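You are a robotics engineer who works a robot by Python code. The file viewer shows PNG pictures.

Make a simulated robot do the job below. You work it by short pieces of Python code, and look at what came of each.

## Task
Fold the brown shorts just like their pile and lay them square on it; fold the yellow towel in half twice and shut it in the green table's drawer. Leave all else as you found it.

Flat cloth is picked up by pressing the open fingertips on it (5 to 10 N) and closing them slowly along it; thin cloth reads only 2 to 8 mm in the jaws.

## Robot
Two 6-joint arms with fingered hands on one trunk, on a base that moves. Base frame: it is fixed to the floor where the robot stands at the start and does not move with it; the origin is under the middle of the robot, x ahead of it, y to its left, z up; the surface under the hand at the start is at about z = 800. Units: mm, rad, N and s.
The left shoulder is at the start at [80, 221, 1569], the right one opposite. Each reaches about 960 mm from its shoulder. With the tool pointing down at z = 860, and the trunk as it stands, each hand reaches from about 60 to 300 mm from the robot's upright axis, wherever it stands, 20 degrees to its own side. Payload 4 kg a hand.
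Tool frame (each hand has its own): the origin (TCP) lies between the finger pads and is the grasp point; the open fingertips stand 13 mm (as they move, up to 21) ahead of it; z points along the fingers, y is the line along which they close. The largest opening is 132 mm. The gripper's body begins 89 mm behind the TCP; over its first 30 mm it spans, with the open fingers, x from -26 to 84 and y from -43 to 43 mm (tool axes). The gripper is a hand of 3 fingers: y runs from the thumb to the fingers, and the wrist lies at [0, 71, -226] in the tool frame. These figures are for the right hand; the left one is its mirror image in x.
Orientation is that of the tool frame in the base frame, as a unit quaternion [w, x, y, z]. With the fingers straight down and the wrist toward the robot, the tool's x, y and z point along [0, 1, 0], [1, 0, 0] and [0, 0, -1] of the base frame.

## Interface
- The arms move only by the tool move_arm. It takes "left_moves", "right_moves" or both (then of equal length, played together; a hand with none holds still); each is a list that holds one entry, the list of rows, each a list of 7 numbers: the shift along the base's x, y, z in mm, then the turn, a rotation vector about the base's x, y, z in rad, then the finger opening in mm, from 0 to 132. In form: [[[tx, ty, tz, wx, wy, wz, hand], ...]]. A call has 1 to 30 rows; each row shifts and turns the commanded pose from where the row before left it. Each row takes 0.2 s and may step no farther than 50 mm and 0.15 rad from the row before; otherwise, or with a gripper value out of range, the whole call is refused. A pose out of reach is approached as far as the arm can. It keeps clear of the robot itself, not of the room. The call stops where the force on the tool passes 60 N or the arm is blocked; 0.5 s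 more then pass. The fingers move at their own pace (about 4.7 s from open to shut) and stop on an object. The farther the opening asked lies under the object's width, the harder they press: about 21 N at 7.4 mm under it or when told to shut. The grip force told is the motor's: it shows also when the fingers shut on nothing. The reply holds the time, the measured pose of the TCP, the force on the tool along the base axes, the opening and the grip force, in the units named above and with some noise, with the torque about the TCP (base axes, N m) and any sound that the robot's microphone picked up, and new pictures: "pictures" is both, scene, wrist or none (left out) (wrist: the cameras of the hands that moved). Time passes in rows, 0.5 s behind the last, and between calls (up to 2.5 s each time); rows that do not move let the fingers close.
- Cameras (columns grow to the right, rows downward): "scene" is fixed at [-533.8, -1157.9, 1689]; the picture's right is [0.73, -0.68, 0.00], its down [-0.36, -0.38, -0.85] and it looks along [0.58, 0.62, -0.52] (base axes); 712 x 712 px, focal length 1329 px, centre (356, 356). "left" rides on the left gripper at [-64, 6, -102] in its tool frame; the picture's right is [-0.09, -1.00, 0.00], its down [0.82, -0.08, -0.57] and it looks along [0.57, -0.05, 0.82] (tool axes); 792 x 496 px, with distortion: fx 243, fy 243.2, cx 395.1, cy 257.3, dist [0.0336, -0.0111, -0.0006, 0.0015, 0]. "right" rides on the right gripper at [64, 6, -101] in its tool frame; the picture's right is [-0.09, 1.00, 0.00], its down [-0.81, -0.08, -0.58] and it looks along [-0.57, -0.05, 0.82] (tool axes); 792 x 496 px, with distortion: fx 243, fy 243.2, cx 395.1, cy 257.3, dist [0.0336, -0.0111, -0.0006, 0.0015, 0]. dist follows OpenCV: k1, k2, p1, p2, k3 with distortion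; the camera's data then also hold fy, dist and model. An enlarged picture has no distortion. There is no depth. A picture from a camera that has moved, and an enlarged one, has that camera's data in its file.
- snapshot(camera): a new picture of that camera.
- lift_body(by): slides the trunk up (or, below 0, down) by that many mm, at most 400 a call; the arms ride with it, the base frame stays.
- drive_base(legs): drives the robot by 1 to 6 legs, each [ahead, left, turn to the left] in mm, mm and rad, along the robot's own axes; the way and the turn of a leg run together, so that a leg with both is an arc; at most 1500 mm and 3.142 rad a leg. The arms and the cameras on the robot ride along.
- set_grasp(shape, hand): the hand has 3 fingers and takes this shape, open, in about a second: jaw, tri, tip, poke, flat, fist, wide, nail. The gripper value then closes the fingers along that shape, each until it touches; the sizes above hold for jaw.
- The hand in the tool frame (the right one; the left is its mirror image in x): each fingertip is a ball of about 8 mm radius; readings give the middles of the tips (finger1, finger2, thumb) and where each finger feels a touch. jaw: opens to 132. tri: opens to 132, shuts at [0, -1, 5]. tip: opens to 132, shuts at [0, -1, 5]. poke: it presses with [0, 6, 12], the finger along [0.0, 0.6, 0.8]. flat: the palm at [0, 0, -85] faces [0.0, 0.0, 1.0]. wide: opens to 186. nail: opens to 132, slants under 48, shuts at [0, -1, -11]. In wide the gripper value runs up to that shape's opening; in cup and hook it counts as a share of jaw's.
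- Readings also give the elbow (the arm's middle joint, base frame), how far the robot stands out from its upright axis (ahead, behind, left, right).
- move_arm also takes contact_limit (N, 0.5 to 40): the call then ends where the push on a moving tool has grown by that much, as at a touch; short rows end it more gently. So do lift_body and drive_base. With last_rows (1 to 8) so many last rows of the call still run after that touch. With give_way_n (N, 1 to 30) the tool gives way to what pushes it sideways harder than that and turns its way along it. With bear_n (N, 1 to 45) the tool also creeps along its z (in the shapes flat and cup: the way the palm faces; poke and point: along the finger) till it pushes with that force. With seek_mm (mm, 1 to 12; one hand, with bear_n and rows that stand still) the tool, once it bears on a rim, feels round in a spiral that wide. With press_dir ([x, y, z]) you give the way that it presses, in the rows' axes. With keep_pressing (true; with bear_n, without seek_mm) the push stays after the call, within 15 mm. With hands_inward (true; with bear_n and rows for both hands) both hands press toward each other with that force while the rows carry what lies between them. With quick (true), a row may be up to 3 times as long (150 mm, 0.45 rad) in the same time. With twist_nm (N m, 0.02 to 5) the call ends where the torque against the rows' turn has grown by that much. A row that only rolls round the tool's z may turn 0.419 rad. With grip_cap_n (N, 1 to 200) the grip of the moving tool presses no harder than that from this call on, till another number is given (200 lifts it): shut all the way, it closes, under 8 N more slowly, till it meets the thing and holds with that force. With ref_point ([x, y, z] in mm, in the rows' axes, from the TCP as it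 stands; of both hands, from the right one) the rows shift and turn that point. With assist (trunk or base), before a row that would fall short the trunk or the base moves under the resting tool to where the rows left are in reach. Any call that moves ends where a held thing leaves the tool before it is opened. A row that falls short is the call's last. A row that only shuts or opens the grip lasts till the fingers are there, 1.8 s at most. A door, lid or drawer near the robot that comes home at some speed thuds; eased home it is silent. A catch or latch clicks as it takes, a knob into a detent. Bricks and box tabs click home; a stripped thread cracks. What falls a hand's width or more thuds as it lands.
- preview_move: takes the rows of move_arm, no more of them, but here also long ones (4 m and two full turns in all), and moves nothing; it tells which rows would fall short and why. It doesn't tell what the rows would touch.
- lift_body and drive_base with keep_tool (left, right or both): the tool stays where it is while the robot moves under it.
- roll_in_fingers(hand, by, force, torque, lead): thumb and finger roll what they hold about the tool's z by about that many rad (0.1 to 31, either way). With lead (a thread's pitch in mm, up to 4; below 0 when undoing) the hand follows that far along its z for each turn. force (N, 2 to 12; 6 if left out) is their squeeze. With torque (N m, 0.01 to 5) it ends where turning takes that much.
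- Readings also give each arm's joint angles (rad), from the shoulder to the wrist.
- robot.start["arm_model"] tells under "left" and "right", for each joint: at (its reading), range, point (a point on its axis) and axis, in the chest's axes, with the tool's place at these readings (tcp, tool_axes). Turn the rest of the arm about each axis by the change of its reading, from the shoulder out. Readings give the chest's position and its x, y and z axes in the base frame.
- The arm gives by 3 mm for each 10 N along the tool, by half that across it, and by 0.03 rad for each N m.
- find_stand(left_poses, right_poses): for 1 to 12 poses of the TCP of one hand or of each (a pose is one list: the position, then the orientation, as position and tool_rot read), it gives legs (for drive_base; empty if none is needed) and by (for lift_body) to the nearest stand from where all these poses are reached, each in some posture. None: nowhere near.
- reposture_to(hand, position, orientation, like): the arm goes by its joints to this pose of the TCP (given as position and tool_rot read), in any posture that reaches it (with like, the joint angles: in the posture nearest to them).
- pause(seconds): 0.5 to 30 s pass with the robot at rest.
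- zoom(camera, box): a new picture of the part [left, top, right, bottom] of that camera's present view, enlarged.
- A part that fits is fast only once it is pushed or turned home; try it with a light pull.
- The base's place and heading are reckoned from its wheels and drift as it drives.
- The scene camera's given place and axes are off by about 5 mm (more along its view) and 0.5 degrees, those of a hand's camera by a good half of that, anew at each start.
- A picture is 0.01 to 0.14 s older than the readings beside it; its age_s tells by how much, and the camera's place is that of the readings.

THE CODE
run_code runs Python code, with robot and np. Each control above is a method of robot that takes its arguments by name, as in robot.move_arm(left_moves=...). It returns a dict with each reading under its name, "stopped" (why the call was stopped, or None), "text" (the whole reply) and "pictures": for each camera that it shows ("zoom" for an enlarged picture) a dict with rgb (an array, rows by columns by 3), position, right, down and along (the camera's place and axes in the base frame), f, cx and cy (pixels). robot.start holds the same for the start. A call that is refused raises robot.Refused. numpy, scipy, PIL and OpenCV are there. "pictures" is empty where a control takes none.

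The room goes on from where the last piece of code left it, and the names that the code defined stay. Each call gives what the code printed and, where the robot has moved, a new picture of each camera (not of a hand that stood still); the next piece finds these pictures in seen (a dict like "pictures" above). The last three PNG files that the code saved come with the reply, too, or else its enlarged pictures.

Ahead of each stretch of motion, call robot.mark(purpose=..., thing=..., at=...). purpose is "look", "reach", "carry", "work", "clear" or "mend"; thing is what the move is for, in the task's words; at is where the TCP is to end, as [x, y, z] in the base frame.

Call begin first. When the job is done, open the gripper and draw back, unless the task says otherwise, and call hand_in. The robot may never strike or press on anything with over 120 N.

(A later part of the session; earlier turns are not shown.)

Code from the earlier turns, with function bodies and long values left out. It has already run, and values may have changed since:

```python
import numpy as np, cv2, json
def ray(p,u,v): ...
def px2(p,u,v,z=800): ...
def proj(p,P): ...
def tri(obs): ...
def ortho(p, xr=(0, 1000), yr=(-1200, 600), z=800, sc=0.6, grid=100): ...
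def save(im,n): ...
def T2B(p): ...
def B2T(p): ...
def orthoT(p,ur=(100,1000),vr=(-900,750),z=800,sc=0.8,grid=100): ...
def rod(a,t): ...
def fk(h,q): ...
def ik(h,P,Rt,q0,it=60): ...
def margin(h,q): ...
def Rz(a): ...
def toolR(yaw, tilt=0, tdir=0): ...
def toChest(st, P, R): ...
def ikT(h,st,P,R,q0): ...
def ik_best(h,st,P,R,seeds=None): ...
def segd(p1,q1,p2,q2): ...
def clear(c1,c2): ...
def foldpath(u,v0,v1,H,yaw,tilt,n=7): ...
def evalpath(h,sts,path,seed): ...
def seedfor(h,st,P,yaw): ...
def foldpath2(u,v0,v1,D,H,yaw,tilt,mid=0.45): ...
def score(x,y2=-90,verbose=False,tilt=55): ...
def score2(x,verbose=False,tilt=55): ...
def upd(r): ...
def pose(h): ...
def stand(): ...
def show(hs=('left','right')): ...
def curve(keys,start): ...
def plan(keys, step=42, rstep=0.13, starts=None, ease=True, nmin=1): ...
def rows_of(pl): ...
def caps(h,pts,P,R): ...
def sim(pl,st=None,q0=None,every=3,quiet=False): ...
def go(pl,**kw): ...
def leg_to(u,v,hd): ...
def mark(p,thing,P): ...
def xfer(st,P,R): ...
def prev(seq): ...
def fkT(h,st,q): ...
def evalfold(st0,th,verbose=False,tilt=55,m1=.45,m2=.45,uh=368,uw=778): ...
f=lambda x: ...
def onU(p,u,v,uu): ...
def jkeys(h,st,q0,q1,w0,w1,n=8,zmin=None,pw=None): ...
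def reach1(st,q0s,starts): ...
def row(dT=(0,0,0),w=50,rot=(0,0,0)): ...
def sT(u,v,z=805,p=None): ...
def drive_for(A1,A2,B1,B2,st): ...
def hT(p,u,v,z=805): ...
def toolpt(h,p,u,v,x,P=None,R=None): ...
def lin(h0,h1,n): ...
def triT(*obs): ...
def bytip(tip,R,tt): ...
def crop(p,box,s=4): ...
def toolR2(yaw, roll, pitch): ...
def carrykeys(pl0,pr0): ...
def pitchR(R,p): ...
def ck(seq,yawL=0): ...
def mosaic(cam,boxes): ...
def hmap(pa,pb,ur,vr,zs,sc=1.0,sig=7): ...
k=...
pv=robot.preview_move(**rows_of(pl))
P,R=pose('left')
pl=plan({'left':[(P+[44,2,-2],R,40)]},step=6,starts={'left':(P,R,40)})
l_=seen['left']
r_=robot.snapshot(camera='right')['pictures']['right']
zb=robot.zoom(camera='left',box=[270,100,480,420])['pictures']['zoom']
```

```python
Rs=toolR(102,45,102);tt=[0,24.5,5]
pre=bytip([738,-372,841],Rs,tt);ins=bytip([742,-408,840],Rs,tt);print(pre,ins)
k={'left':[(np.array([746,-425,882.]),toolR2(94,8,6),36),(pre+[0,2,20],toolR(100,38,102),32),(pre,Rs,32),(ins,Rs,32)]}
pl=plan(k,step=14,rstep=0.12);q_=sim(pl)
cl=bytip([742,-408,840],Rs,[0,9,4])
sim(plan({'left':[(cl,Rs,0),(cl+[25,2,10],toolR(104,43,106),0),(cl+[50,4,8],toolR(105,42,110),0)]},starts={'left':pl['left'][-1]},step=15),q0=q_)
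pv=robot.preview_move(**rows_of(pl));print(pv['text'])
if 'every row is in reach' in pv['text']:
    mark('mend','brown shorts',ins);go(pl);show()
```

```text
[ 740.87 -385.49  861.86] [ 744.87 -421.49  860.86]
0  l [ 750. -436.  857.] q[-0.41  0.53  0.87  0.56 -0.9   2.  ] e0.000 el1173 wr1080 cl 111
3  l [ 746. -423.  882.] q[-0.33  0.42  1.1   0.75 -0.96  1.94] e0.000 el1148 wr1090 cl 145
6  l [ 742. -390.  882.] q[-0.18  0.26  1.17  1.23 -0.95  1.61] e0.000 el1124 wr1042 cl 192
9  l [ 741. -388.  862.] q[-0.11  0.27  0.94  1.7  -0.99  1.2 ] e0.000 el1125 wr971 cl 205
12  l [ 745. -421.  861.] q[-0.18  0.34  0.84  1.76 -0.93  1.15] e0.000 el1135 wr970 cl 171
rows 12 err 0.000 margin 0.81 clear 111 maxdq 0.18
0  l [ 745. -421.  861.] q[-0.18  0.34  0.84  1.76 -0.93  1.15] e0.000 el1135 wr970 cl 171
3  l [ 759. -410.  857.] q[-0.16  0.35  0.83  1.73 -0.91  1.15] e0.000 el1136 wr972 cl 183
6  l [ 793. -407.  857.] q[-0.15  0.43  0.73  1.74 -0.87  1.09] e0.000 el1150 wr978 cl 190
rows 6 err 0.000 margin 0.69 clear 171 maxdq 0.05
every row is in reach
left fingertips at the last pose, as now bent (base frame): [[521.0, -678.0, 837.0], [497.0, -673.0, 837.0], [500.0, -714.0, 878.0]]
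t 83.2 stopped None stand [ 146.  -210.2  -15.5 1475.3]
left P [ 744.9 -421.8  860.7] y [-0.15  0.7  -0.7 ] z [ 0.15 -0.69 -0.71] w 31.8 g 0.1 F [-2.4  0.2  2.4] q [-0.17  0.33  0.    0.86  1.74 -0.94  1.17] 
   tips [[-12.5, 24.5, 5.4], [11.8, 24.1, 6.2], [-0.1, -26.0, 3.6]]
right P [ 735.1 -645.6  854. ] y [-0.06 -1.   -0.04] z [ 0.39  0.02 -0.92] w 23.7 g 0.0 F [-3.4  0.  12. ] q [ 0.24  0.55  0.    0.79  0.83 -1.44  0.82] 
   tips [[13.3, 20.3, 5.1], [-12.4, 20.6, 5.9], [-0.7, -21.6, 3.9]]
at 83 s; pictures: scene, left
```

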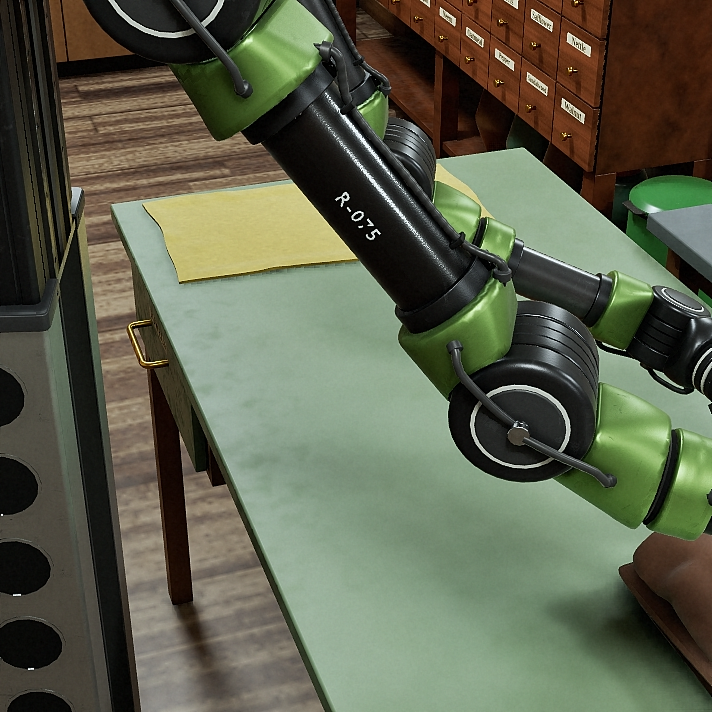

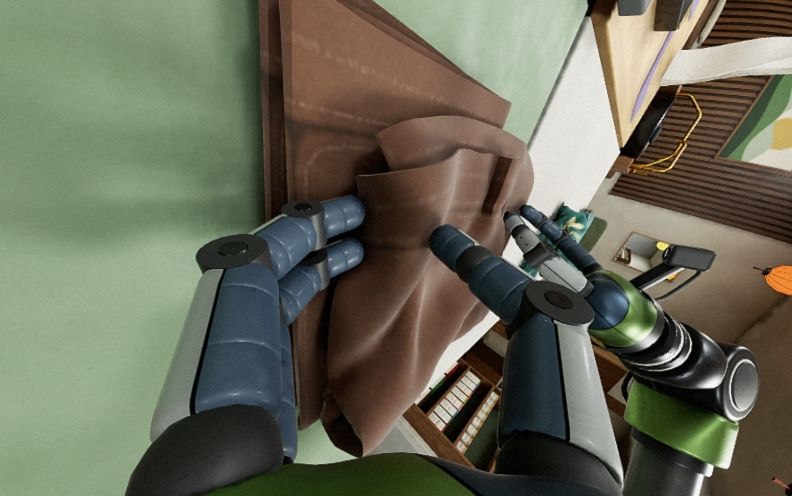

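```python
zb=robot.zoom(camera='left',box=[300,130,540,330])['pictures']['zoom']
zc=robot.zoom(camera='right',box=[0,80,300,400])['pictures']['zoom']
```

```text
at 83 s; pictures: 123_zoom.png, 124_zoom.png
```

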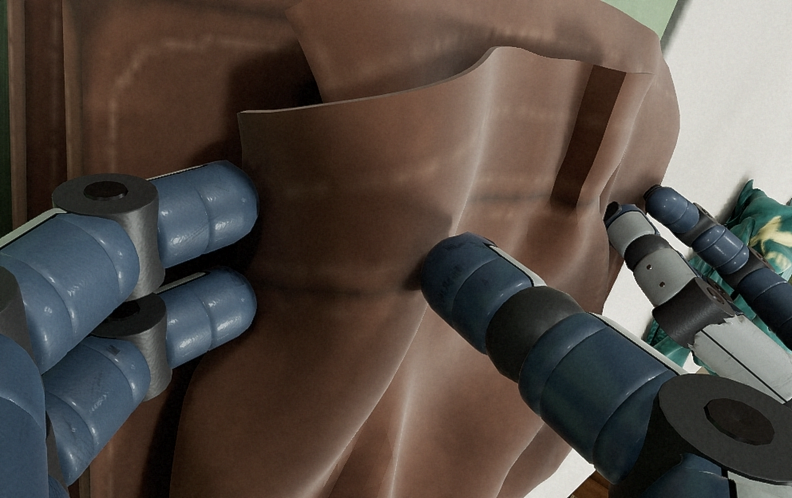

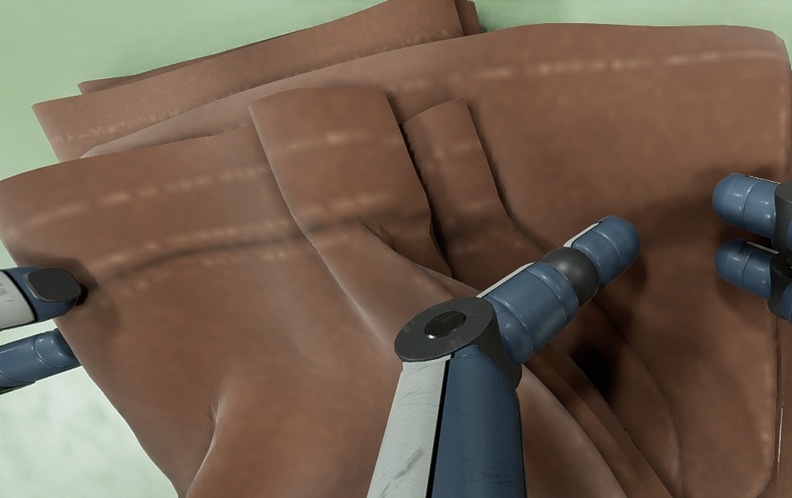

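```python
P,R=pose('left');ps=[(P,R,32)]
for s,ro,w in [(0.25,39,32),(0.5,33,32),(0.75,27,32),(1,22,28),(1,21,23),(1,20,18),(1,20,13),(1,20,8),(1,20,3),(1,20,0),(1,20,0)]:
    Rk=toolR(102+4*s,ro,102+22*s);ps.append((bytip([742,-408+4*s,840+4*s],Rk,[0,8.5+max(w,4)/2,5]),Rk,w))
ps+=[(ps[-1][0]+[0,0,6],ps[-1][1],0),(ps[-1][0]+[2,0,14],ps[-1][1],0)]
sim({'left':ps},every=4)
mark('mend','brown shorts',ps[-1][0]);go({'left':ps});show()
zb=robot.zoom(camera='left',box=[280,80,560,330])['pictures']['zoom']
zc=robot.zoom(camera='right',box=[0,60,300,400])['pictures']['zoom']
```

```text
0  l [ 745. -422.  861.] q[-0.18  0.34  0.85  1.74 -0.93  1.16] e0.000 el1135 wr972 cl 169
4  l [ 746. -423.  857.] q[-0.33  0.31  1.11  0.94 -0.67  1.87] e0.000 el1130 wr1041 cl 156
8  l [ 744. -414.  853.] q[-0.32  0.31  1.12  0.89 -0.7   1.91] e0.000 el1130 wr1042 cl 162
12  l [ 744. -412.  858.] q[-0.32  0.3   1.14  0.88 -0.71  1.93] e0.000 el1128 wr1047 cl 164
13  l [ 746. -412.  866.] q[-0.32  0.3   1.17  0.86 -0.73  1.96] e0.000 el1128 wr1055 cl 164
rows 13 err 0.000 margin 0.81 clear 156 maxdq 0.24
t 86.8 stopped None stand [ 146.  -210.2  -15.5 1475.3]
left P [ 745.7 -412.9  866. ] y [-0.25  0.91 -0.33] z [ 0.19 -0.29 -0.94] w 14.7 g 20.8 F [-1.5 -0.8  0.3] q [-0.3   0.29  0.    1.18  0.86 -0.73  1.95] 
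   tips [[-12.3, 9.9, 2.5], [11.7, 12.5, 4.6], [0.5, -12.1, 1.0]]
right P [ 735.2 -646.1  854.2] y [-0.06 -1.   -0.04] z [ 0.39  0.02 -0.92] w 23.4 g 0.0 F [-3.8 -0.2 12.8] q [ 0.24  0.55  0.    0.79  0.83 -1.44  0.82] 
   tips [[13.3, 20.3, 5.1], [-12.4, 20.6, 5.9], [-0.7, -21.6, 3.9]]
at 87 s; pictures: scene, left, 126_zoom.png, 127_zoom.png
```

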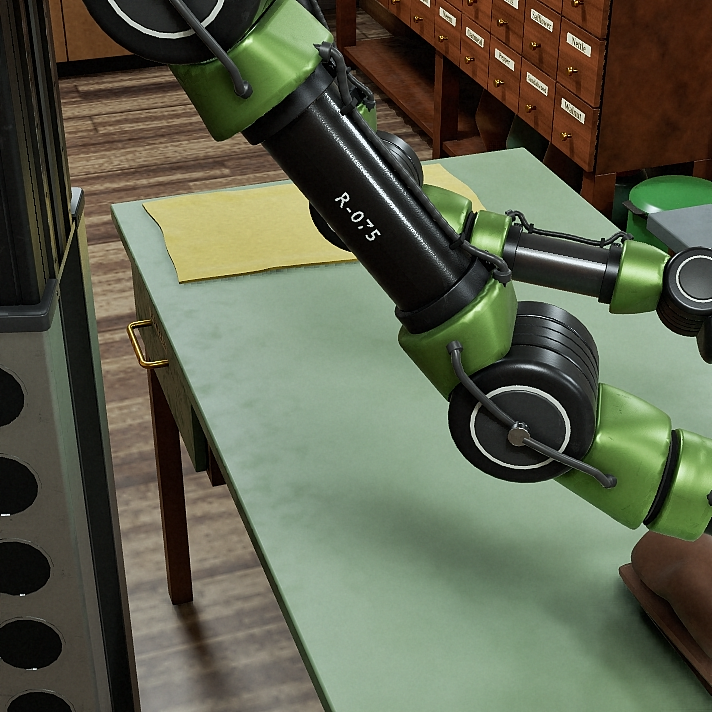

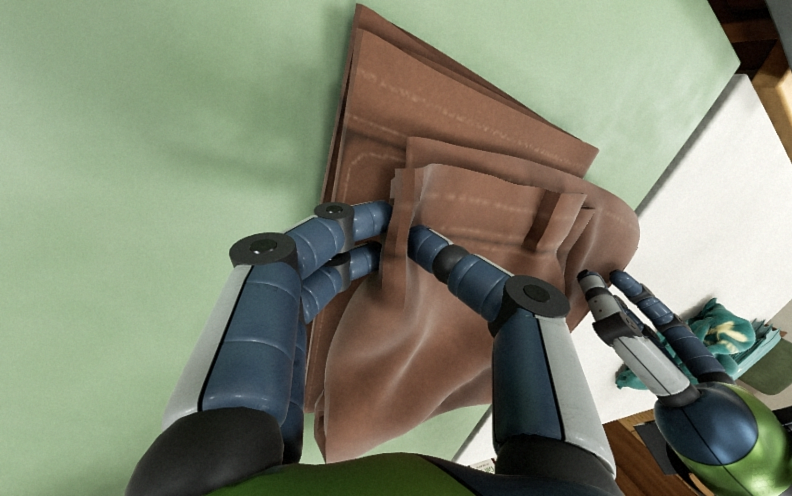

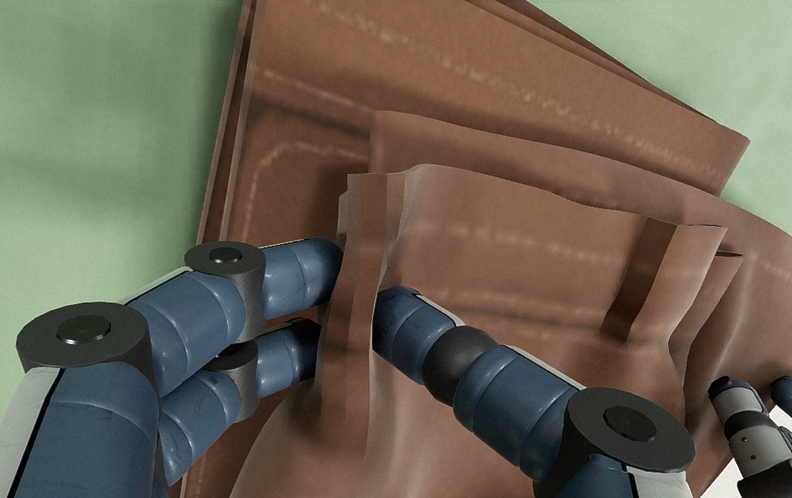

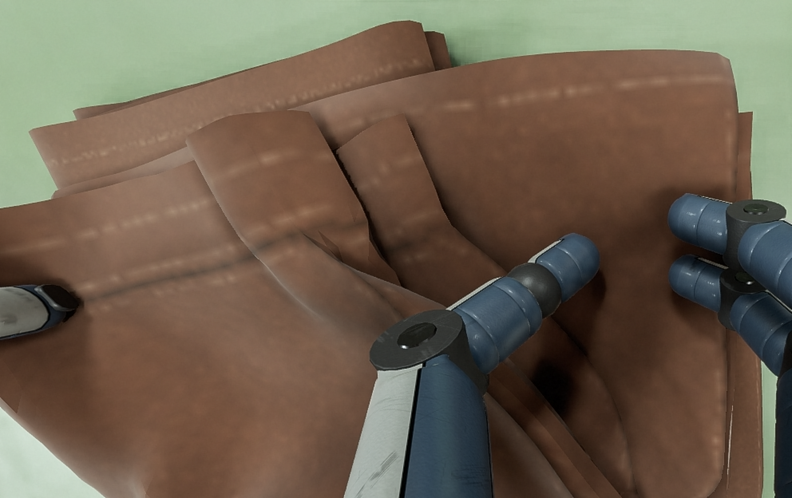

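```python
P,R=pose('left');R2=toolR(100,24,140)
pl=plan({'left':[(P+[48,-6,-3],R2,0)]},step=7,starts={'left':(P,R,0)});sim(pl)
mark('mend','brown shorts',P+[48,-6,-3]);go(pl);show()
zc=robot.zoom(camera='right',box=[0,60,300,400])['pictures']['zoom']
zd=robot.zoom(camera='scene',box=[572,500,712,712])['pictures']['zoom']
```

```text
0  l [ 746. -413.  866.] q[-0.32  0.3   1.17  0.86 -0.72  1.95] e0.000 el1128 wr1054 cl 164
3  l [ 763. -415.  865.] q[-0.31  0.33  1.11  0.89 -0.71  1.85] e0.000 el1134 wr1052 cl 162
6  l [ 783. -418.  864.] q[-0.3   0.38  1.03  0.92 -0.69  1.73] e0.000 el1142 wr1049 cl 161
8  l [ 794. -419.  863.] q[-0.3   0.4   0.98  0.95 -0.68  1.66] e0.000 el1146 wr1047 cl 161
rows 8 err 0.000 margin 0.95 clear 161 maxdq 0.04
t 89.0 stopped None stand [ 146.  -210.2  -15.5 1475.3]
left P [ 793.9 -419.1  863.5] y [-0.12  0.94 -0.31] z [ 0.31 -0.26 -0.92] w 14.7 g 21.1 F [-3.   0.7  0.7] q [-0.29  0.4   0.    1.    0.94 -0.69  1.67] 
   tips [[-12.3, 9.9, 2.5], [11.7, 12.5, 4.6], [0.5, -12.1, 1.0]]
right P [ 735.5 -645.8  853.7] y [-0.06 -1.   -0.04] z [ 0.39  0.02 -0.92] w 24.5 g 0.0 F [-3.3  0.4 11.1] q [ 0.24  0.55  0.    0.79  0.84 -1.44  0.81] 
   tips [[13.3, 20.3, 5.1], [-12.1, 20.1, 4.9], [-0.7, -21.6, 3.9]]
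at 89 s; pictures: scene, left, 130_zoom.png, 131_zoom.png
```

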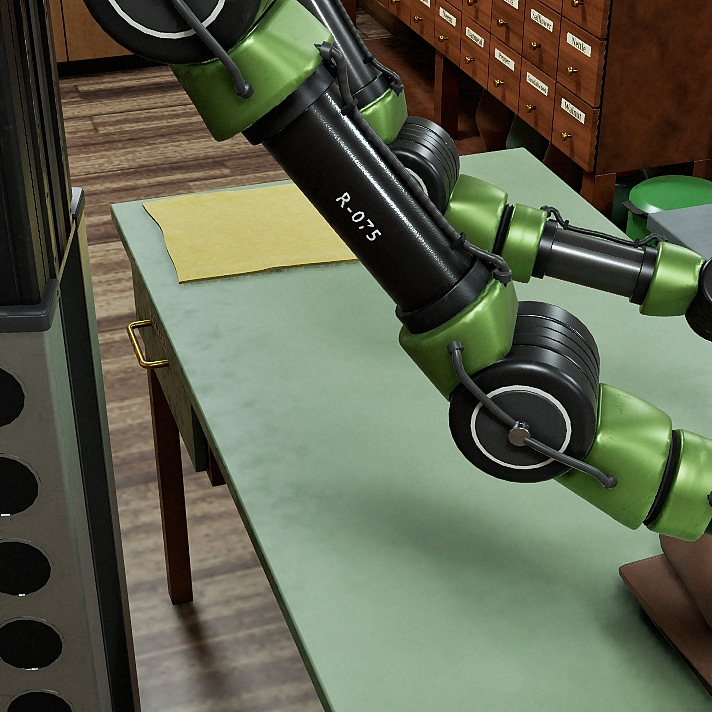

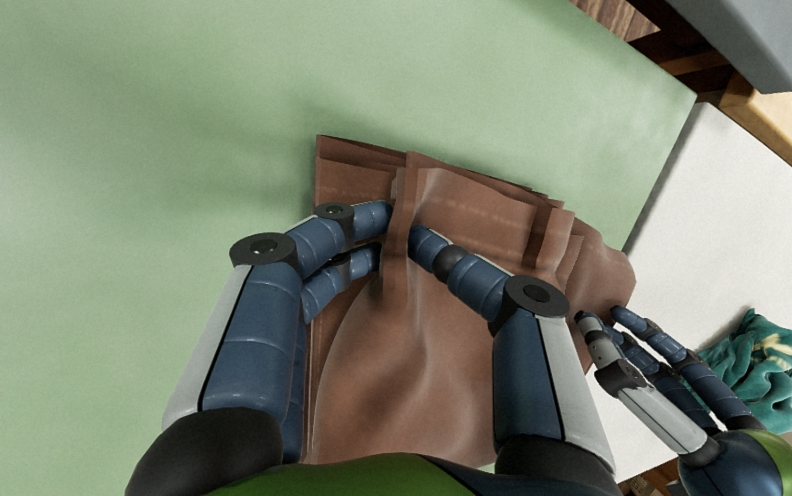

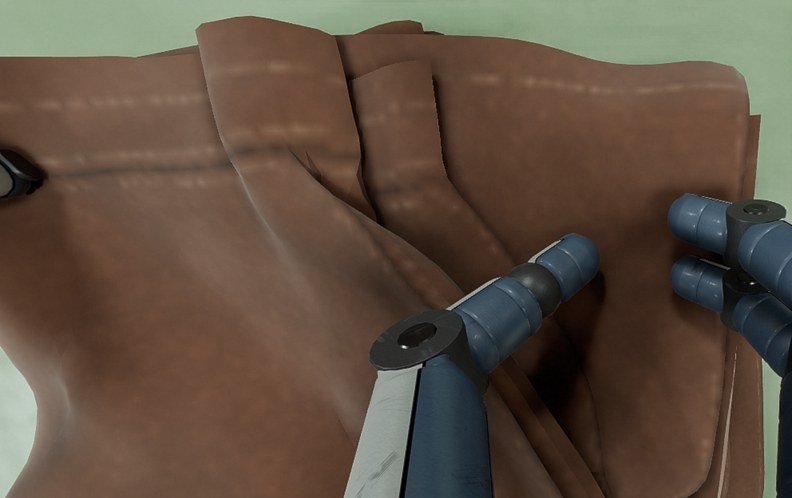

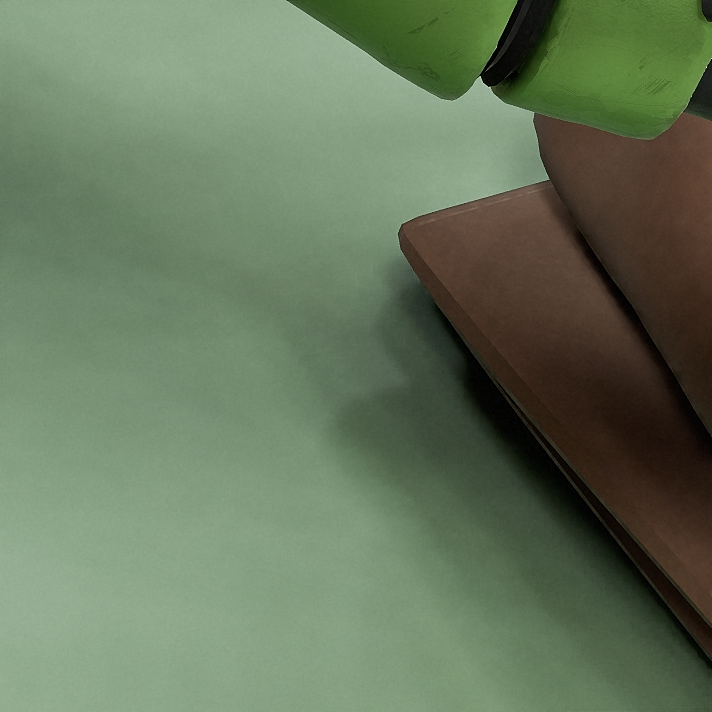

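```python
l_=seen['left'];print('hem L',hT(l_,407,152,843).round(),'waist R',hT(l_,573,210,858).round(),'waist end',hT(l_,435,169,862).round())
P,R=pose('left')
mark('mend','brown shorts',P+[-52,0,-10])
go(plan({'left':[(P+[-2,-3,-11],R,0)]},step=4,starts={'left':(P,R,0)}),contact_limit=4);show(['left'])
P,R=pose('left');R2=toolR(104,22,135)
go(plan({'left':[(P+[-50,2,0],R2,0)]},step=7,starts={'left':(P,R,0)}));show()
zc=robot.zoom(camera='right',box=[0,60,500,440])['pictures']['zoom']
zd=robot.zoom(camera='scene',box=[572,500,712,712])['pictures']['zoom']
```

```text
hem L [ 839. -423.] waist R [ 830. -537.] waist end [ 832. -431.]
t 90.4 stopped None stand [ 146.  -210.2  -15.5 1475.3]
left P [ 792.3 -421.4  853.2] y [-0.12  0.94 -0.31] z [ 0.31 -0.26 -0.91] w 14.7 g 20.9 F [-2.2  1.9  3.6] q [-0.29  0.41  0.    0.95  0.97 -0.66  1.62] 
   tips [[-12.3, 9.9, 2.5], [11.7, 12.5, 4.6], [0.5, -12.1, 1.0]]
t 92.5 stopped None stand [ 146.  -210.2  -15.5 1475.3]
left P [ 742.2 -419.5  853. ] y [-0.19  0.92 -0.33] z [ 0.27 -0.27 -0.92] w 14.7 g 20.9 F [0.7 1.  2.6] q [-0.34  0.27  0.    1.16  0.88 -0.65  1.85] 
   tips [[-12.3, 9.9, 2.5], [11.7, 12.5, 4.6], [0.5, -12.1, 1.0]]
right P [ 735.5 -645.7  853.8] y [-0.06 -1.   -0.04] z [ 0.39  0.02 -0.92] w 24.3 g 0.0 F [-3.8 -0.2 11.6] q [ 0.24  0.55  0.    0.79  0.83 -1.44  0.81] 
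   tips [[13.3, 20.3, 5.1], [-12.1, 20.1, 4.9], [-0.7, -21.6, 3.9]]
at 93 s; pictures: scene, left, 135_zoom.png, 136_zoom.png
```

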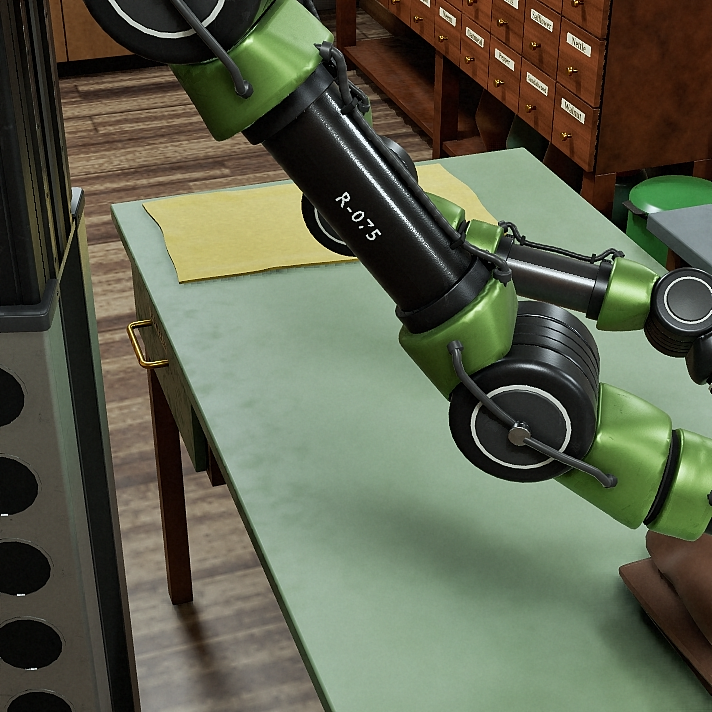

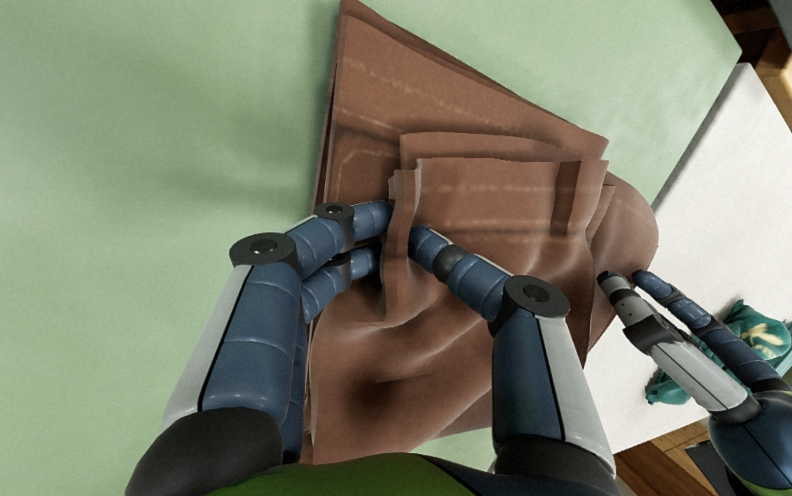

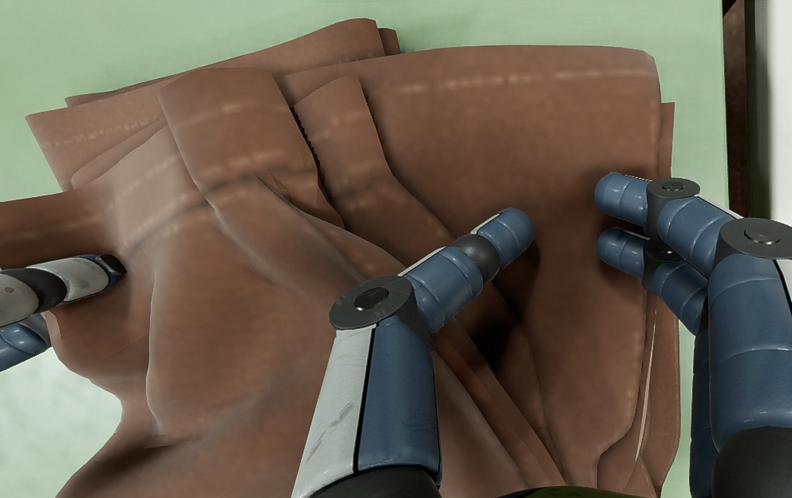

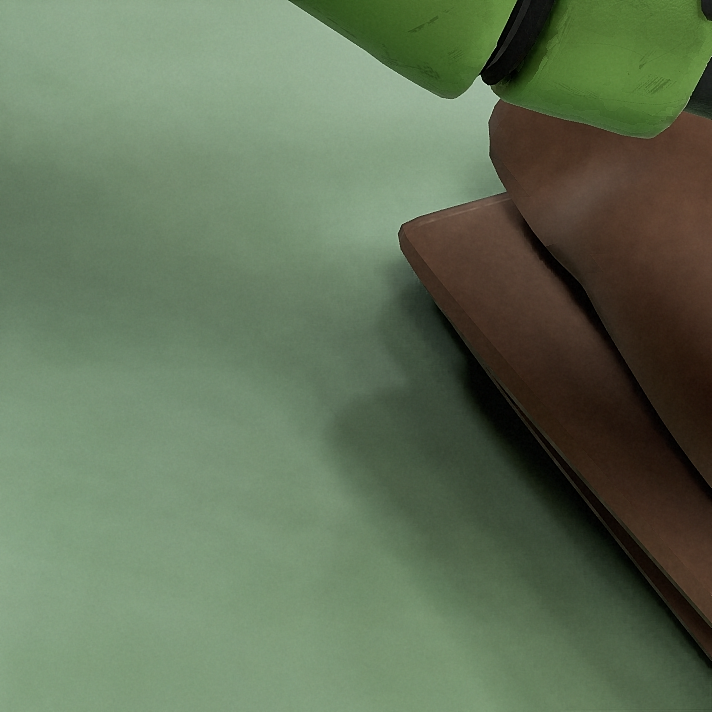

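```python
l_=seen['left'];r_=robot.snapshot(camera='right')['pictures']['right']
print('hem L',hT(l_,401,135,841).round(),'upper R',triT((l_,607,161),(zc,272,72)),'lower R',triT((l_,615,186),(zc,357,77)))
P,R=pose('left')
def toolR3(yaw,roll,pitch): return pitchR(toolR(yaw,roll,yaw),pitch)
for yw,pt in ((95,45),(85,40),(78,35),(85,25)):
    print(yw,pt)
    k={'left':[(np.array([750,-418,920.]),toolR3(100,20,22),0),(np.array([680,-415,1030.]),toolR3((100+yw)/2,20,pt),0),(np.array([580,-415,1075.]),toolR3(yw,20,pt),0),(np.array([490,-420,1060.]),toolR3(yw,20,pt),0)]}
    pl=plan(k,step=30,starts={'left':(P,R,0)});sim(pl,every=5)
```

```text
hem L [ 791. -412.] upper R (array([ 816.1, -542.5,  848.3]), array([0.3, 0.3])) lower R (array([ 809. , -572.9,  843.2]), array([1.2, 1.2]))
95 45
0  l [ 742. -419.  853.] q[-0.35  0.28  1.14  0.87 -0.64  1.85] e0.000 el1126 wr1038 cl 154
5  l [ 726. -416.  976.] q[-0.42  0.09  1.65  0.67 -0.7   1.8 ] e0.000 el1105 wr1126 cl 153
10  l [ 617. -415. 1067.] q[-0.68 -0.12  2.09  0.21 -0.74  2.09] e0.000 el1098 wr1195 cl 136
15  l [ 490. -420. 1060.] q[-1.07 -0.26  2.19 -0.32 -0.74  2.62] e0.000 el1103 wr1189 cl 69
rows 15 err 0.000 margin 0.37 clear 69 maxdq 0.14
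85 40
0  l [ 742. -419.  853.] q[-0.35  0.28  1.14  0.87 -0.64  1.85] e0.000 el1126 wr1038 cl 154
5  l [ 726. -416.  976.] q[-0.4   0.11  1.65  0.68 -0.79  1.8 ] e0.000 el1107 wr1134 cl 154
10  l [ 617. -415. 1067.] q[-0.61 -0.06  2.1   0.38 -0.98  1.98] e0.000 el1099 wr1220 cl 143
15  l [ 490. -420. 1060.] q[-0.96 -0.21  2.23  0.03 -0.93  2.31] e0.000 el1101 wr1217 cl 70
rows 15 err 0.000 margin 0.33 clear 70 maxdq 0.12
78 35
0  l [ 742. -419.  853.] q[-0.35  0.28  1.14  0.87 -0.64  1.85] e0.000 el1126 wr1038 cl 154
5  l [ 726. -416.  976.] q[-0.38  0.13  1.64  0.7  -0.86  1.81] e0.000 el1109 wr1141 cl 154
10  l [ 617. -415. 1067.] q[-0.56  0.    2.08  0.48 -1.16  1.94] e0.000 el1101 wr1237 cl 151
15  l [ 490. -420. 1060.] q[-0.87 -0.16  2.24  0.24 -1.11  2.18] e0.000 el1099 wr1235 cl 73
rows 15 err 0.000 margin 0.32 clear 73 maxdq 0.12
85 25
0  l [ 742. -419.  853.] q[-0.35  0.28  1.14  0.87 -0.64  1.85] e0.000 el1126 wr1038 cl 154
5  l [ 726. -416.  976.] q[-0.37  0.16  1.62  0.72 -0.89  1.88] e0.000 el1111 wr1146 cl 154
10  l [ 617. -415. 1067.] q[-0.52  0.04  2.06  0.54 -1.18  2.11] e0.000 el1102 wr1243 cl 159
15  l [ 490. -420. 1060.] q[-0.82 -0.14  2.24  0.3  -1.1   2.34] e0.000 el1099 wr1239 cl 79
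rows 15 err 0.000 margin 0.32 clear 79 maxdq 0.11
at 93 s; pictures: none, as the robot has not moved
```

```python
k={'left':[(np.array([755,-419,915.]),toolR3(100,20,22),0),(np.array([685,-423,1022.]),toolR3(97,18,42),0),(np.array([575,-430,1066.]),toolR3(95,16,52),0)]}
pl=plan(k,step=22,starts={'left':(P,R,0)});sim(pl,quiet=True)
pv=robot.preview_move(**rows_of(pl));print(pv['text'])
if 'every row is in reach' in pv['text']:
    mark('mend','brown shorts',k['left'][-1][0]);go(pl);show()
    r_=robot.snapshot(camera='right')['pictures']['right'];save(r_['rgb'],'a.png')
```

```text
rows 16 err 0.000 margin 0.49 clear 87 maxdq 0.12
every row is in reach
left fingertips at the last pose, as now bent (base frame): [[361.0, -624.0, 1071.0], [348.0, -618.0, 1051.0], [341.0, -639.0, 1067.0]]
t 96.2 stopped None stand [ 146.  -210.2  -15.5 1475.3]
left P [ 574.8 -430.5 1065.6] y [ 0.14  0.97 -0.19] z [ 0.77 -0.23 -0.59] w 14.1 g 20.6 F [-3.2  2.4  0.5] q [-0.88 -0.15  0.    2.08 -0.21 -0.71  2.37] 
   tips [[-11.8, 9.0, 2.5], [11.8, 10.8, 3.3], [0.0, -10.8, 1.6]]
right P [ 735.6 -645.9  853.8] y [-0.06 -1.   -0.04] z [ 0.39  0.02 -0.92] w 24.2 g 0.2 F [-3.6  0.  11.6] q [ 0.24  0.55  0.    0.79  0.84 -1.44  0.81] 
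   tips [[13.3, 20.3, 5.1], [-12.1, 20.1, 4.9], [-0.7, -21.6, 3.9]]
at 97 s; pictures: scene, left, a.png
```

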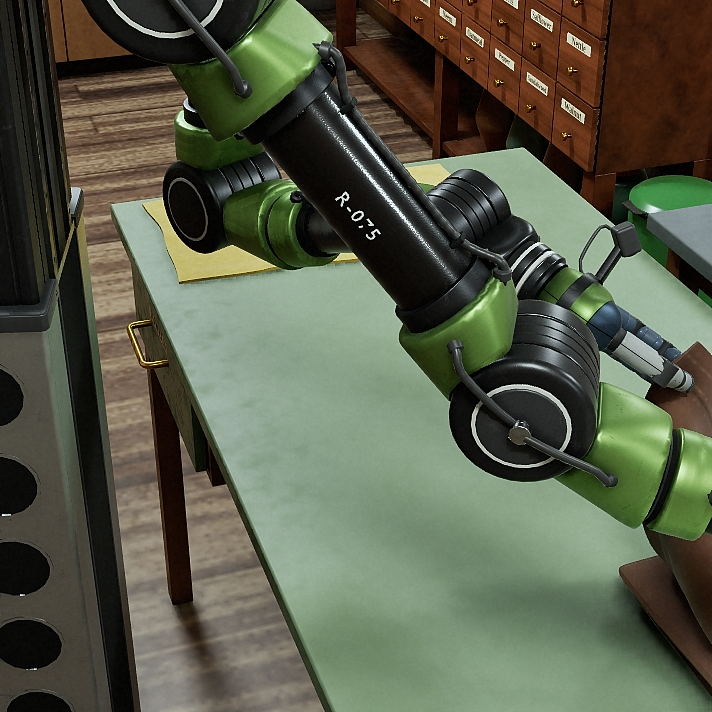

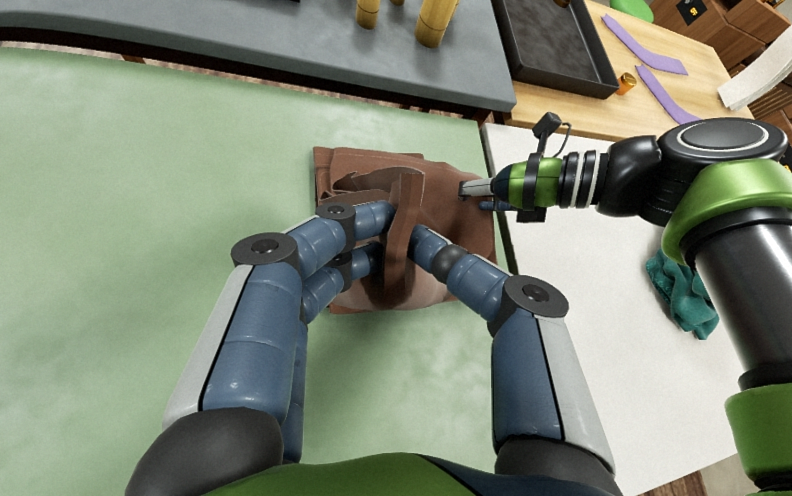

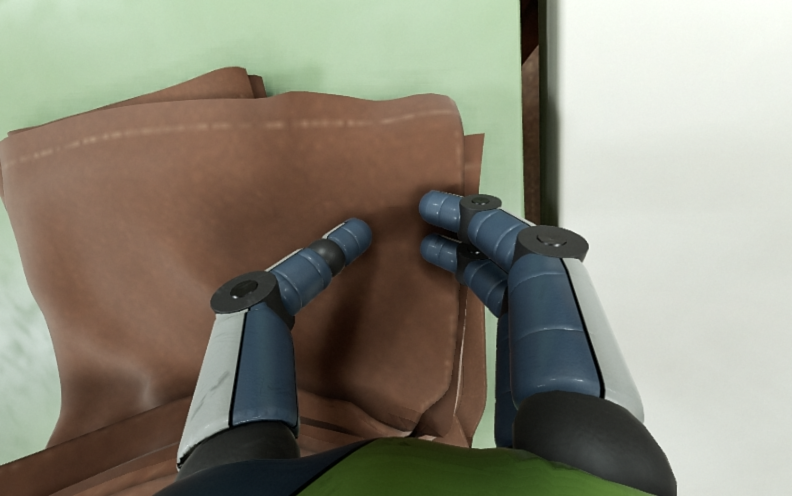

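```python
print('hem L',hT(r_,2,140,843).round(),hT(seen['left'],334,148,843).round(),'hem mid',hT(r_,270,97,843).round(),'hem R',hT(r_,455,98,843).round())
P,R=pose('left')
k={'left':[(np.array([520,-430,1068.]),toolR3(95,14,55),0),(np.array([478,-430,1056.]),toolR3(93,12,55),0)]}
pl=plan(k,step=14,starts={'left':(P,R,0)});sim(pl)
pv=robot.preview_move(**rows_of(pl));print(pv['text'])
if 'every row is in reach' in pv['text']:
    mark('mend','brown shorts',k['left'][-1][0]);go(pl);show()
    r_=robot.snapshot(camera='right')['pictures']['right'];save(r_['rgb'],'a.png')
```

```text
hem L [ 822. -434.] [ 813. -412.] hem mid [ 814. -594.] hem R [ 798. -681.]
0  l [ 575. -431. 1066.] q[-0.89 -0.14  2.07 -0.23 -0.72  2.39] e0.000 el1099 wr1185 cl 86
3  l [ 544. -430. 1068.] q[-1.   -0.16  2.09 -0.41 -0.74  2.54] e0.000 el1099 wr1184 cl 67
6  l [ 507. -430. 1067.] q[-1.14 -0.18  2.1  -0.6  -0.81  2.69] e0.000 el1100 wr1181 cl 50
9  l [ 478. -430. 1056.] q[-1.24 -0.18  2.08 -0.7  -0.88  2.78] e0.000 el1099 wr1174 cl 44
rows 9 err 0.000 margin 0.22 clear 44 maxdq 0.08
every row is in reach
left fingertips at the last pose, as now bent (base frame): [[271.0, -585.0, 1063.0], [260.0, -578.0, 1043.0], [253.0, -598.0, 1056.0]]
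t 99.7 stopped None stand [ 146.  -210.2  -15.5 1475.3]
left P [ 478.3 -430.4 1055.3] y [ 0.12  0.98 -0.12] z [ 0.81 -0.17 -0.56] w 14.1 g 21.1 F [-2.3  2.   0.1] q [-1.23 -0.19  0.    2.09 -0.7  -0.86  2.78] 
   tips [[-11.8, 9.0, 2.5], [11.8, 10.8, 3.3], [0.0, -10.8, 1.6]]
right P [ 735.7 -645.9  853.8] y [-0.06 -1.   -0.04] z [ 0.39  0.02 -0.92] w 24.2 g 0.0 F [-3.5  0.4 12. ] q [ 0.24  0.55  0.    0.79  0.84 -1.44  0.81] 
   tips [[13.3, 20.3, 5.1], [-12.1, 20.1, 4.9], [-0.7, -21.6, 3.9]]
at 100 s; pictures: scene, left, a.png
```

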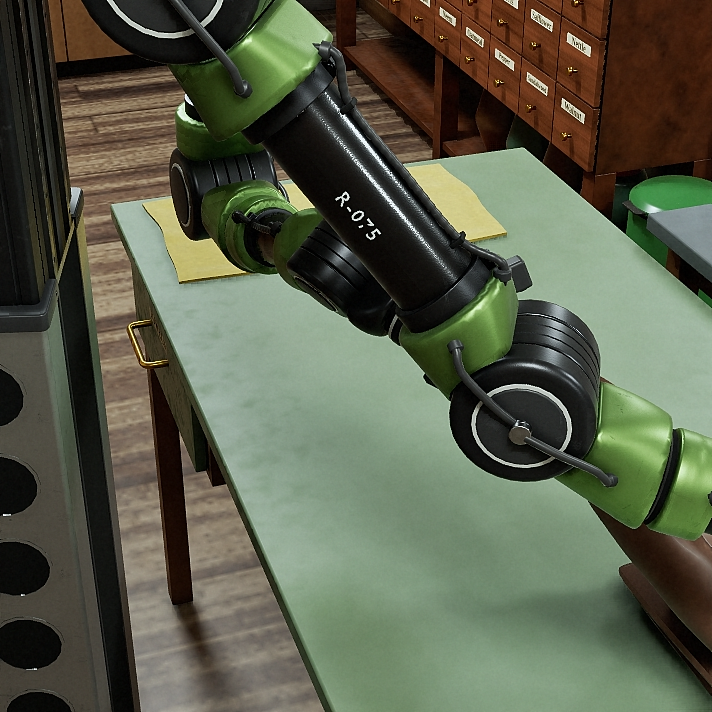

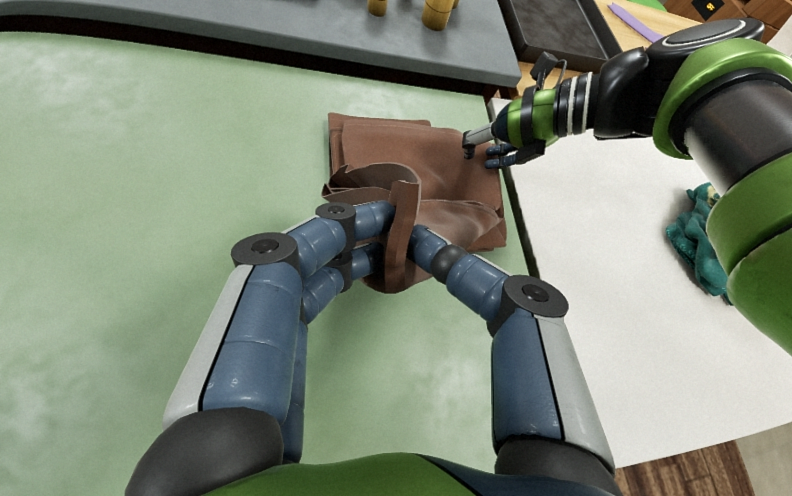

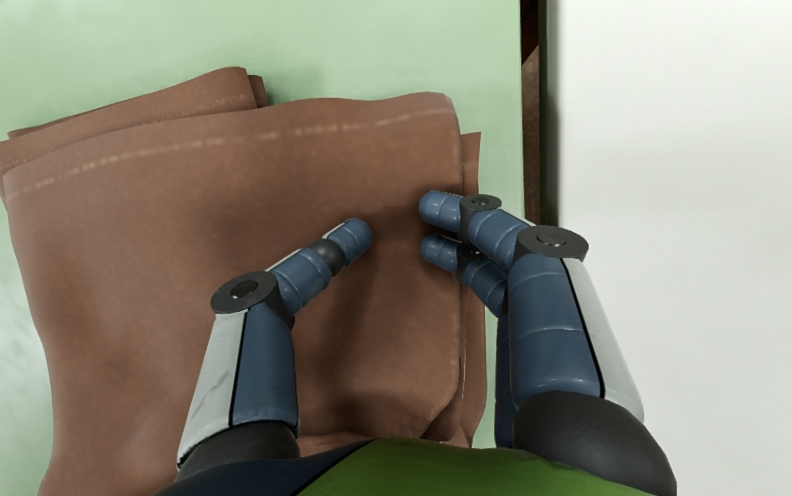

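```python
l_=seen['left']
print('hem L',triT((r_,5,176),(l_,343,126)),hT(r_,5,176,841).round(),'hem mid',hT(r_,200,116,841).round(),hT(r_,330,98,841).round(),'hem R',hT(r_,450,96,841).round())
zb=robot.zoom(camera='left',box=[300,90,540,310])['pictures']['zoom']
zd=robot.zoom(camera='scene',box=[540,480,712,712])['pictures']['zoom']
```

```text
hem L (array([ 805.8, -404.6,  826.6]), array([5., 5.])) [ 805. -423.] hem mid [ 813. -554.] [ 810. -623.] hem R [ 800. -680.]
at 100 s; pictures: 147_zoom.png, 148_zoom.png
```

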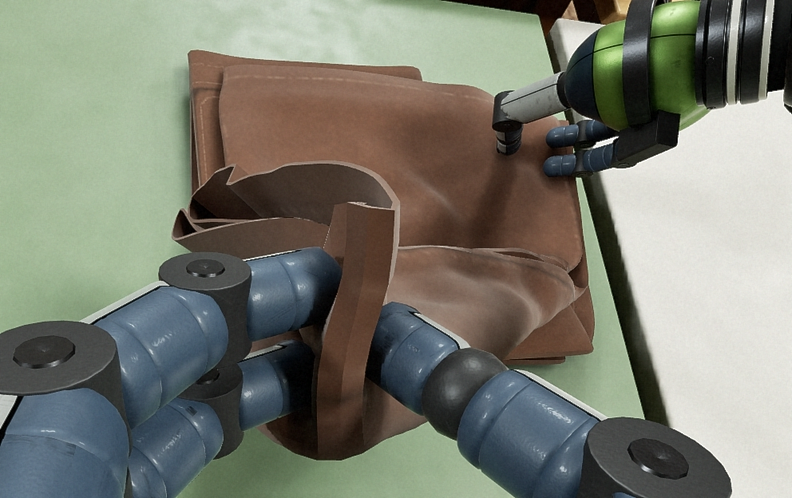

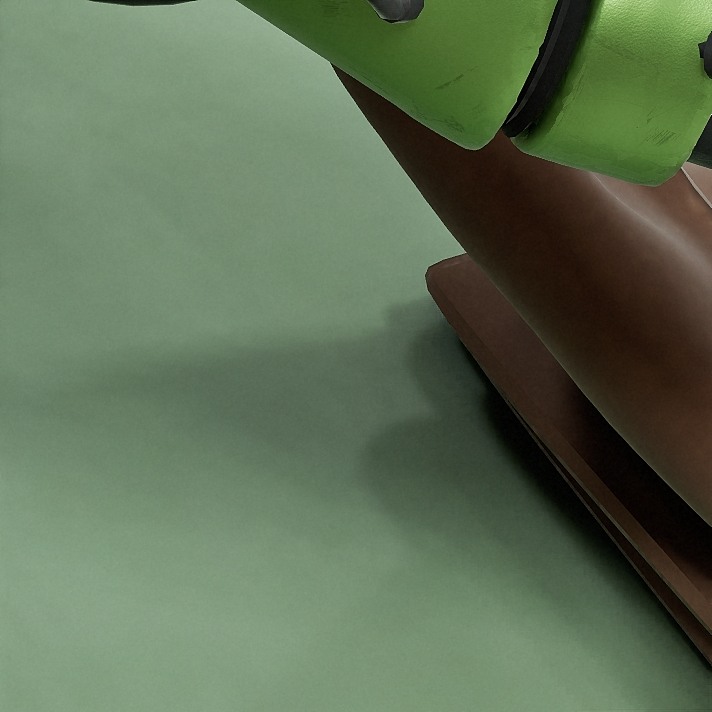

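```python
P,R=pose('left')
k={'left':[(np.array([560,-420,1066.]),toolR3(95,32,52),0),(np.array([660,-410,1040.]),toolR3(96,52,45),0),(np.array([725,-408,990.]),toolR3(98,60,35),0)]}
pl=plan(k,step=22,starts={'left':(P,R,0)});sim(pl)
pv=robot.preview_move(**rows_of(pl));print(pv['text'])
if 'every row is in reach' in pv['text']:
    mark('mend','brown shorts',k['left'][-1][0]);go(pl);show()
    r_=robot.snapshot(camera='right')['pictures']['right'];save(r_['rgb'],'a.png')
```

```text
0  l [ 478. -430. 1055.] q[-1.23 -0.18  2.08 -0.7  -0.87  2.78] e0.000 el1100 wr1172 cl 45
3  l [ 529. -424. 1065.] q[-0.95 -0.28  2.14 -0.13 -0.54  2.3 ] e0.000 el1104 wr1167 cl 86
6  l [ 591. -416. 1062.] q[-0.57 -0.26  2.05  1.01 -0.59  1.28] e0.000 el1103 wr1142 cl 150
9  l [ 650. -411. 1044.] q[-0.3  -0.13  1.81  1.52 -0.91  0.89] e0.000 el1099 wr1100 cl 193
12  l [ 704. -408. 1013.] q[-0.17  0.04  1.5   1.75 -1.1   0.77] e0.000 el1102 wr1052 cl 181
14  l [ 725. -408.  990.] q[-0.13  0.12  1.3   1.84 -1.19  0.71] e0.000 el1108 wr1021 cl 178
rows 14 err 0.000 margin 0.22 clear 45 maxdq 0.42
every row is in reach
left fingertips at the last pose, as now bent (base frame): [[508.0, -672.0, 990.0], [490.0, -666.0, 974.0], [486.0, -673.0, 998.0]]
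t 103.1 stopped None stand [ 146.  -210.2  -15.5 1475.3]
left P [ 724.6 -407.3  991. ] y [ 0.43  0.52 -0.73] z [ 0.39 -0.84 -0.37] w 12.3 g 21.5 F [-3.8 -0.5  1.3] q [-0.12  0.12  0.    1.32  1.83 -1.2   0.72] 
   tips [[-11.9, 7.6, 3.4], [11.0, 10.1, 2.7], [-0.8, -10.7, 1.8]]
right P [ 735.6 -645.7  853.9] y [-0.06 -1.   -0.04] z [ 0.39  0.01 -0.92] w 24.2 g 0.0 F [-2.9  0.2 11.8] q [ 0.24  0.55  0.    0.79  0.83 -1.44  0.81] 
   tips [[13.3, 20.3, 5.1], [-12.1, 20.1, 4.9], [-0.7, -21.6, 3.9]]
at 103 s; pictures: scene, left, a.png
```

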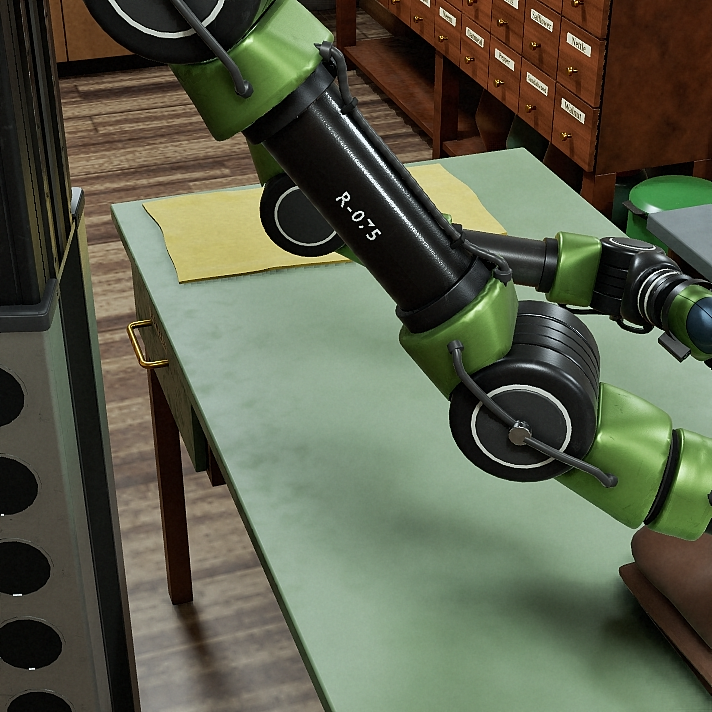

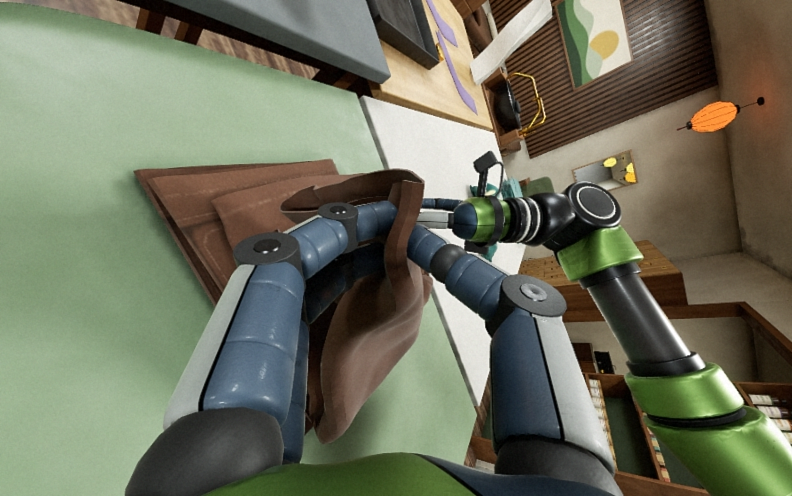

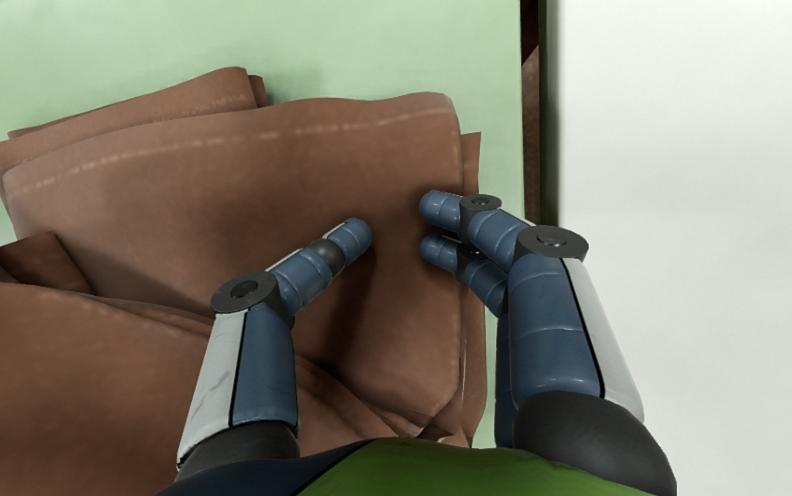

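```python
P,R=pose('left')
k={'left':[(np.array([716,-425,1025.]),toolR3(98,64,35),0),(np.array([742,-498,1016.]),toolR3(102,70,30),0)]}
pl=plan(k,step=16,starts={'left':(P,R,0)});sim(pl)
pv=robot.preview_move(**rows_of(pl));print(pv['text'])
if 'every row is in reach' in pv['text']:
    mark('mend','brown shorts',k['left'][-1][0]);go(pl);show()
    r_=robot.snapshot(camera='right')['pictures']['right'];save(r_['rgb'],'a.png')
```

```text
0  l [ 725. -407.  991.] q[-0.13  0.12  1.31  1.84 -1.19  0.72] e0.000 el1108 wr1022 cl 179
3  l [ 716. -420. 1024.] q[-0.16  0.12  1.38  1.86 -1.19  0.76] e0.000 el1107 wr1043 cl 173
6  l [ 728. -464. 1023.] q[-0.23  0.22  1.18  2.01 -1.17  0.64] e0.000 el1118 wr1023 cl 133
9  l [ 742. -498. 1016.] q[-0.28  0.34  0.96  2.12 -1.19  0.52] e0.000 el1134 wr1007 cl 101
rows 9 err 0.000 margin 0.74 clear 101 maxdq 0.09
every row is in reach
left fingertips at the last pose, as now bent (base frame): [[485.0, -763.0, 1014.0], [466.0, -759.0, 1000.0], [465.0, -763.0, 1024.0]]
t 105.6 stopped None stand [ 146.  -210.2  -15.5 1475.3]
left P [ 742.1 -498.4 1015.8] y [ 0.4   0.37 -0.84] z [ 0.35 -0.91 -0.23] w 12.2 g 21.3 F [-4.  -0.3  0.9] q [-0.27  0.33  0.    0.99  2.12 -1.18  0.53] 
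   tips [[-11.9, 7.6, 3.4], [11.0, 10.1, 2.7], [-0.8, -10.7, 1.8]]
right P [ 735.8 -645.8  853.8] y [-0.06 -1.   -0.04] z [ 0.39  0.02 -0.92] w 24.2 g 0.0 F [-3.   0.3 12. ] q [ 0.24  0.55  0.    0.79  0.83 -1.44  0.82] 
   tips [[13.3, 20.3, 5.1], [-12.1, 20.1, 4.9], [-0.7, -21.6, 3.9]]
at 106 s; pictures: scene, left, a.png
```

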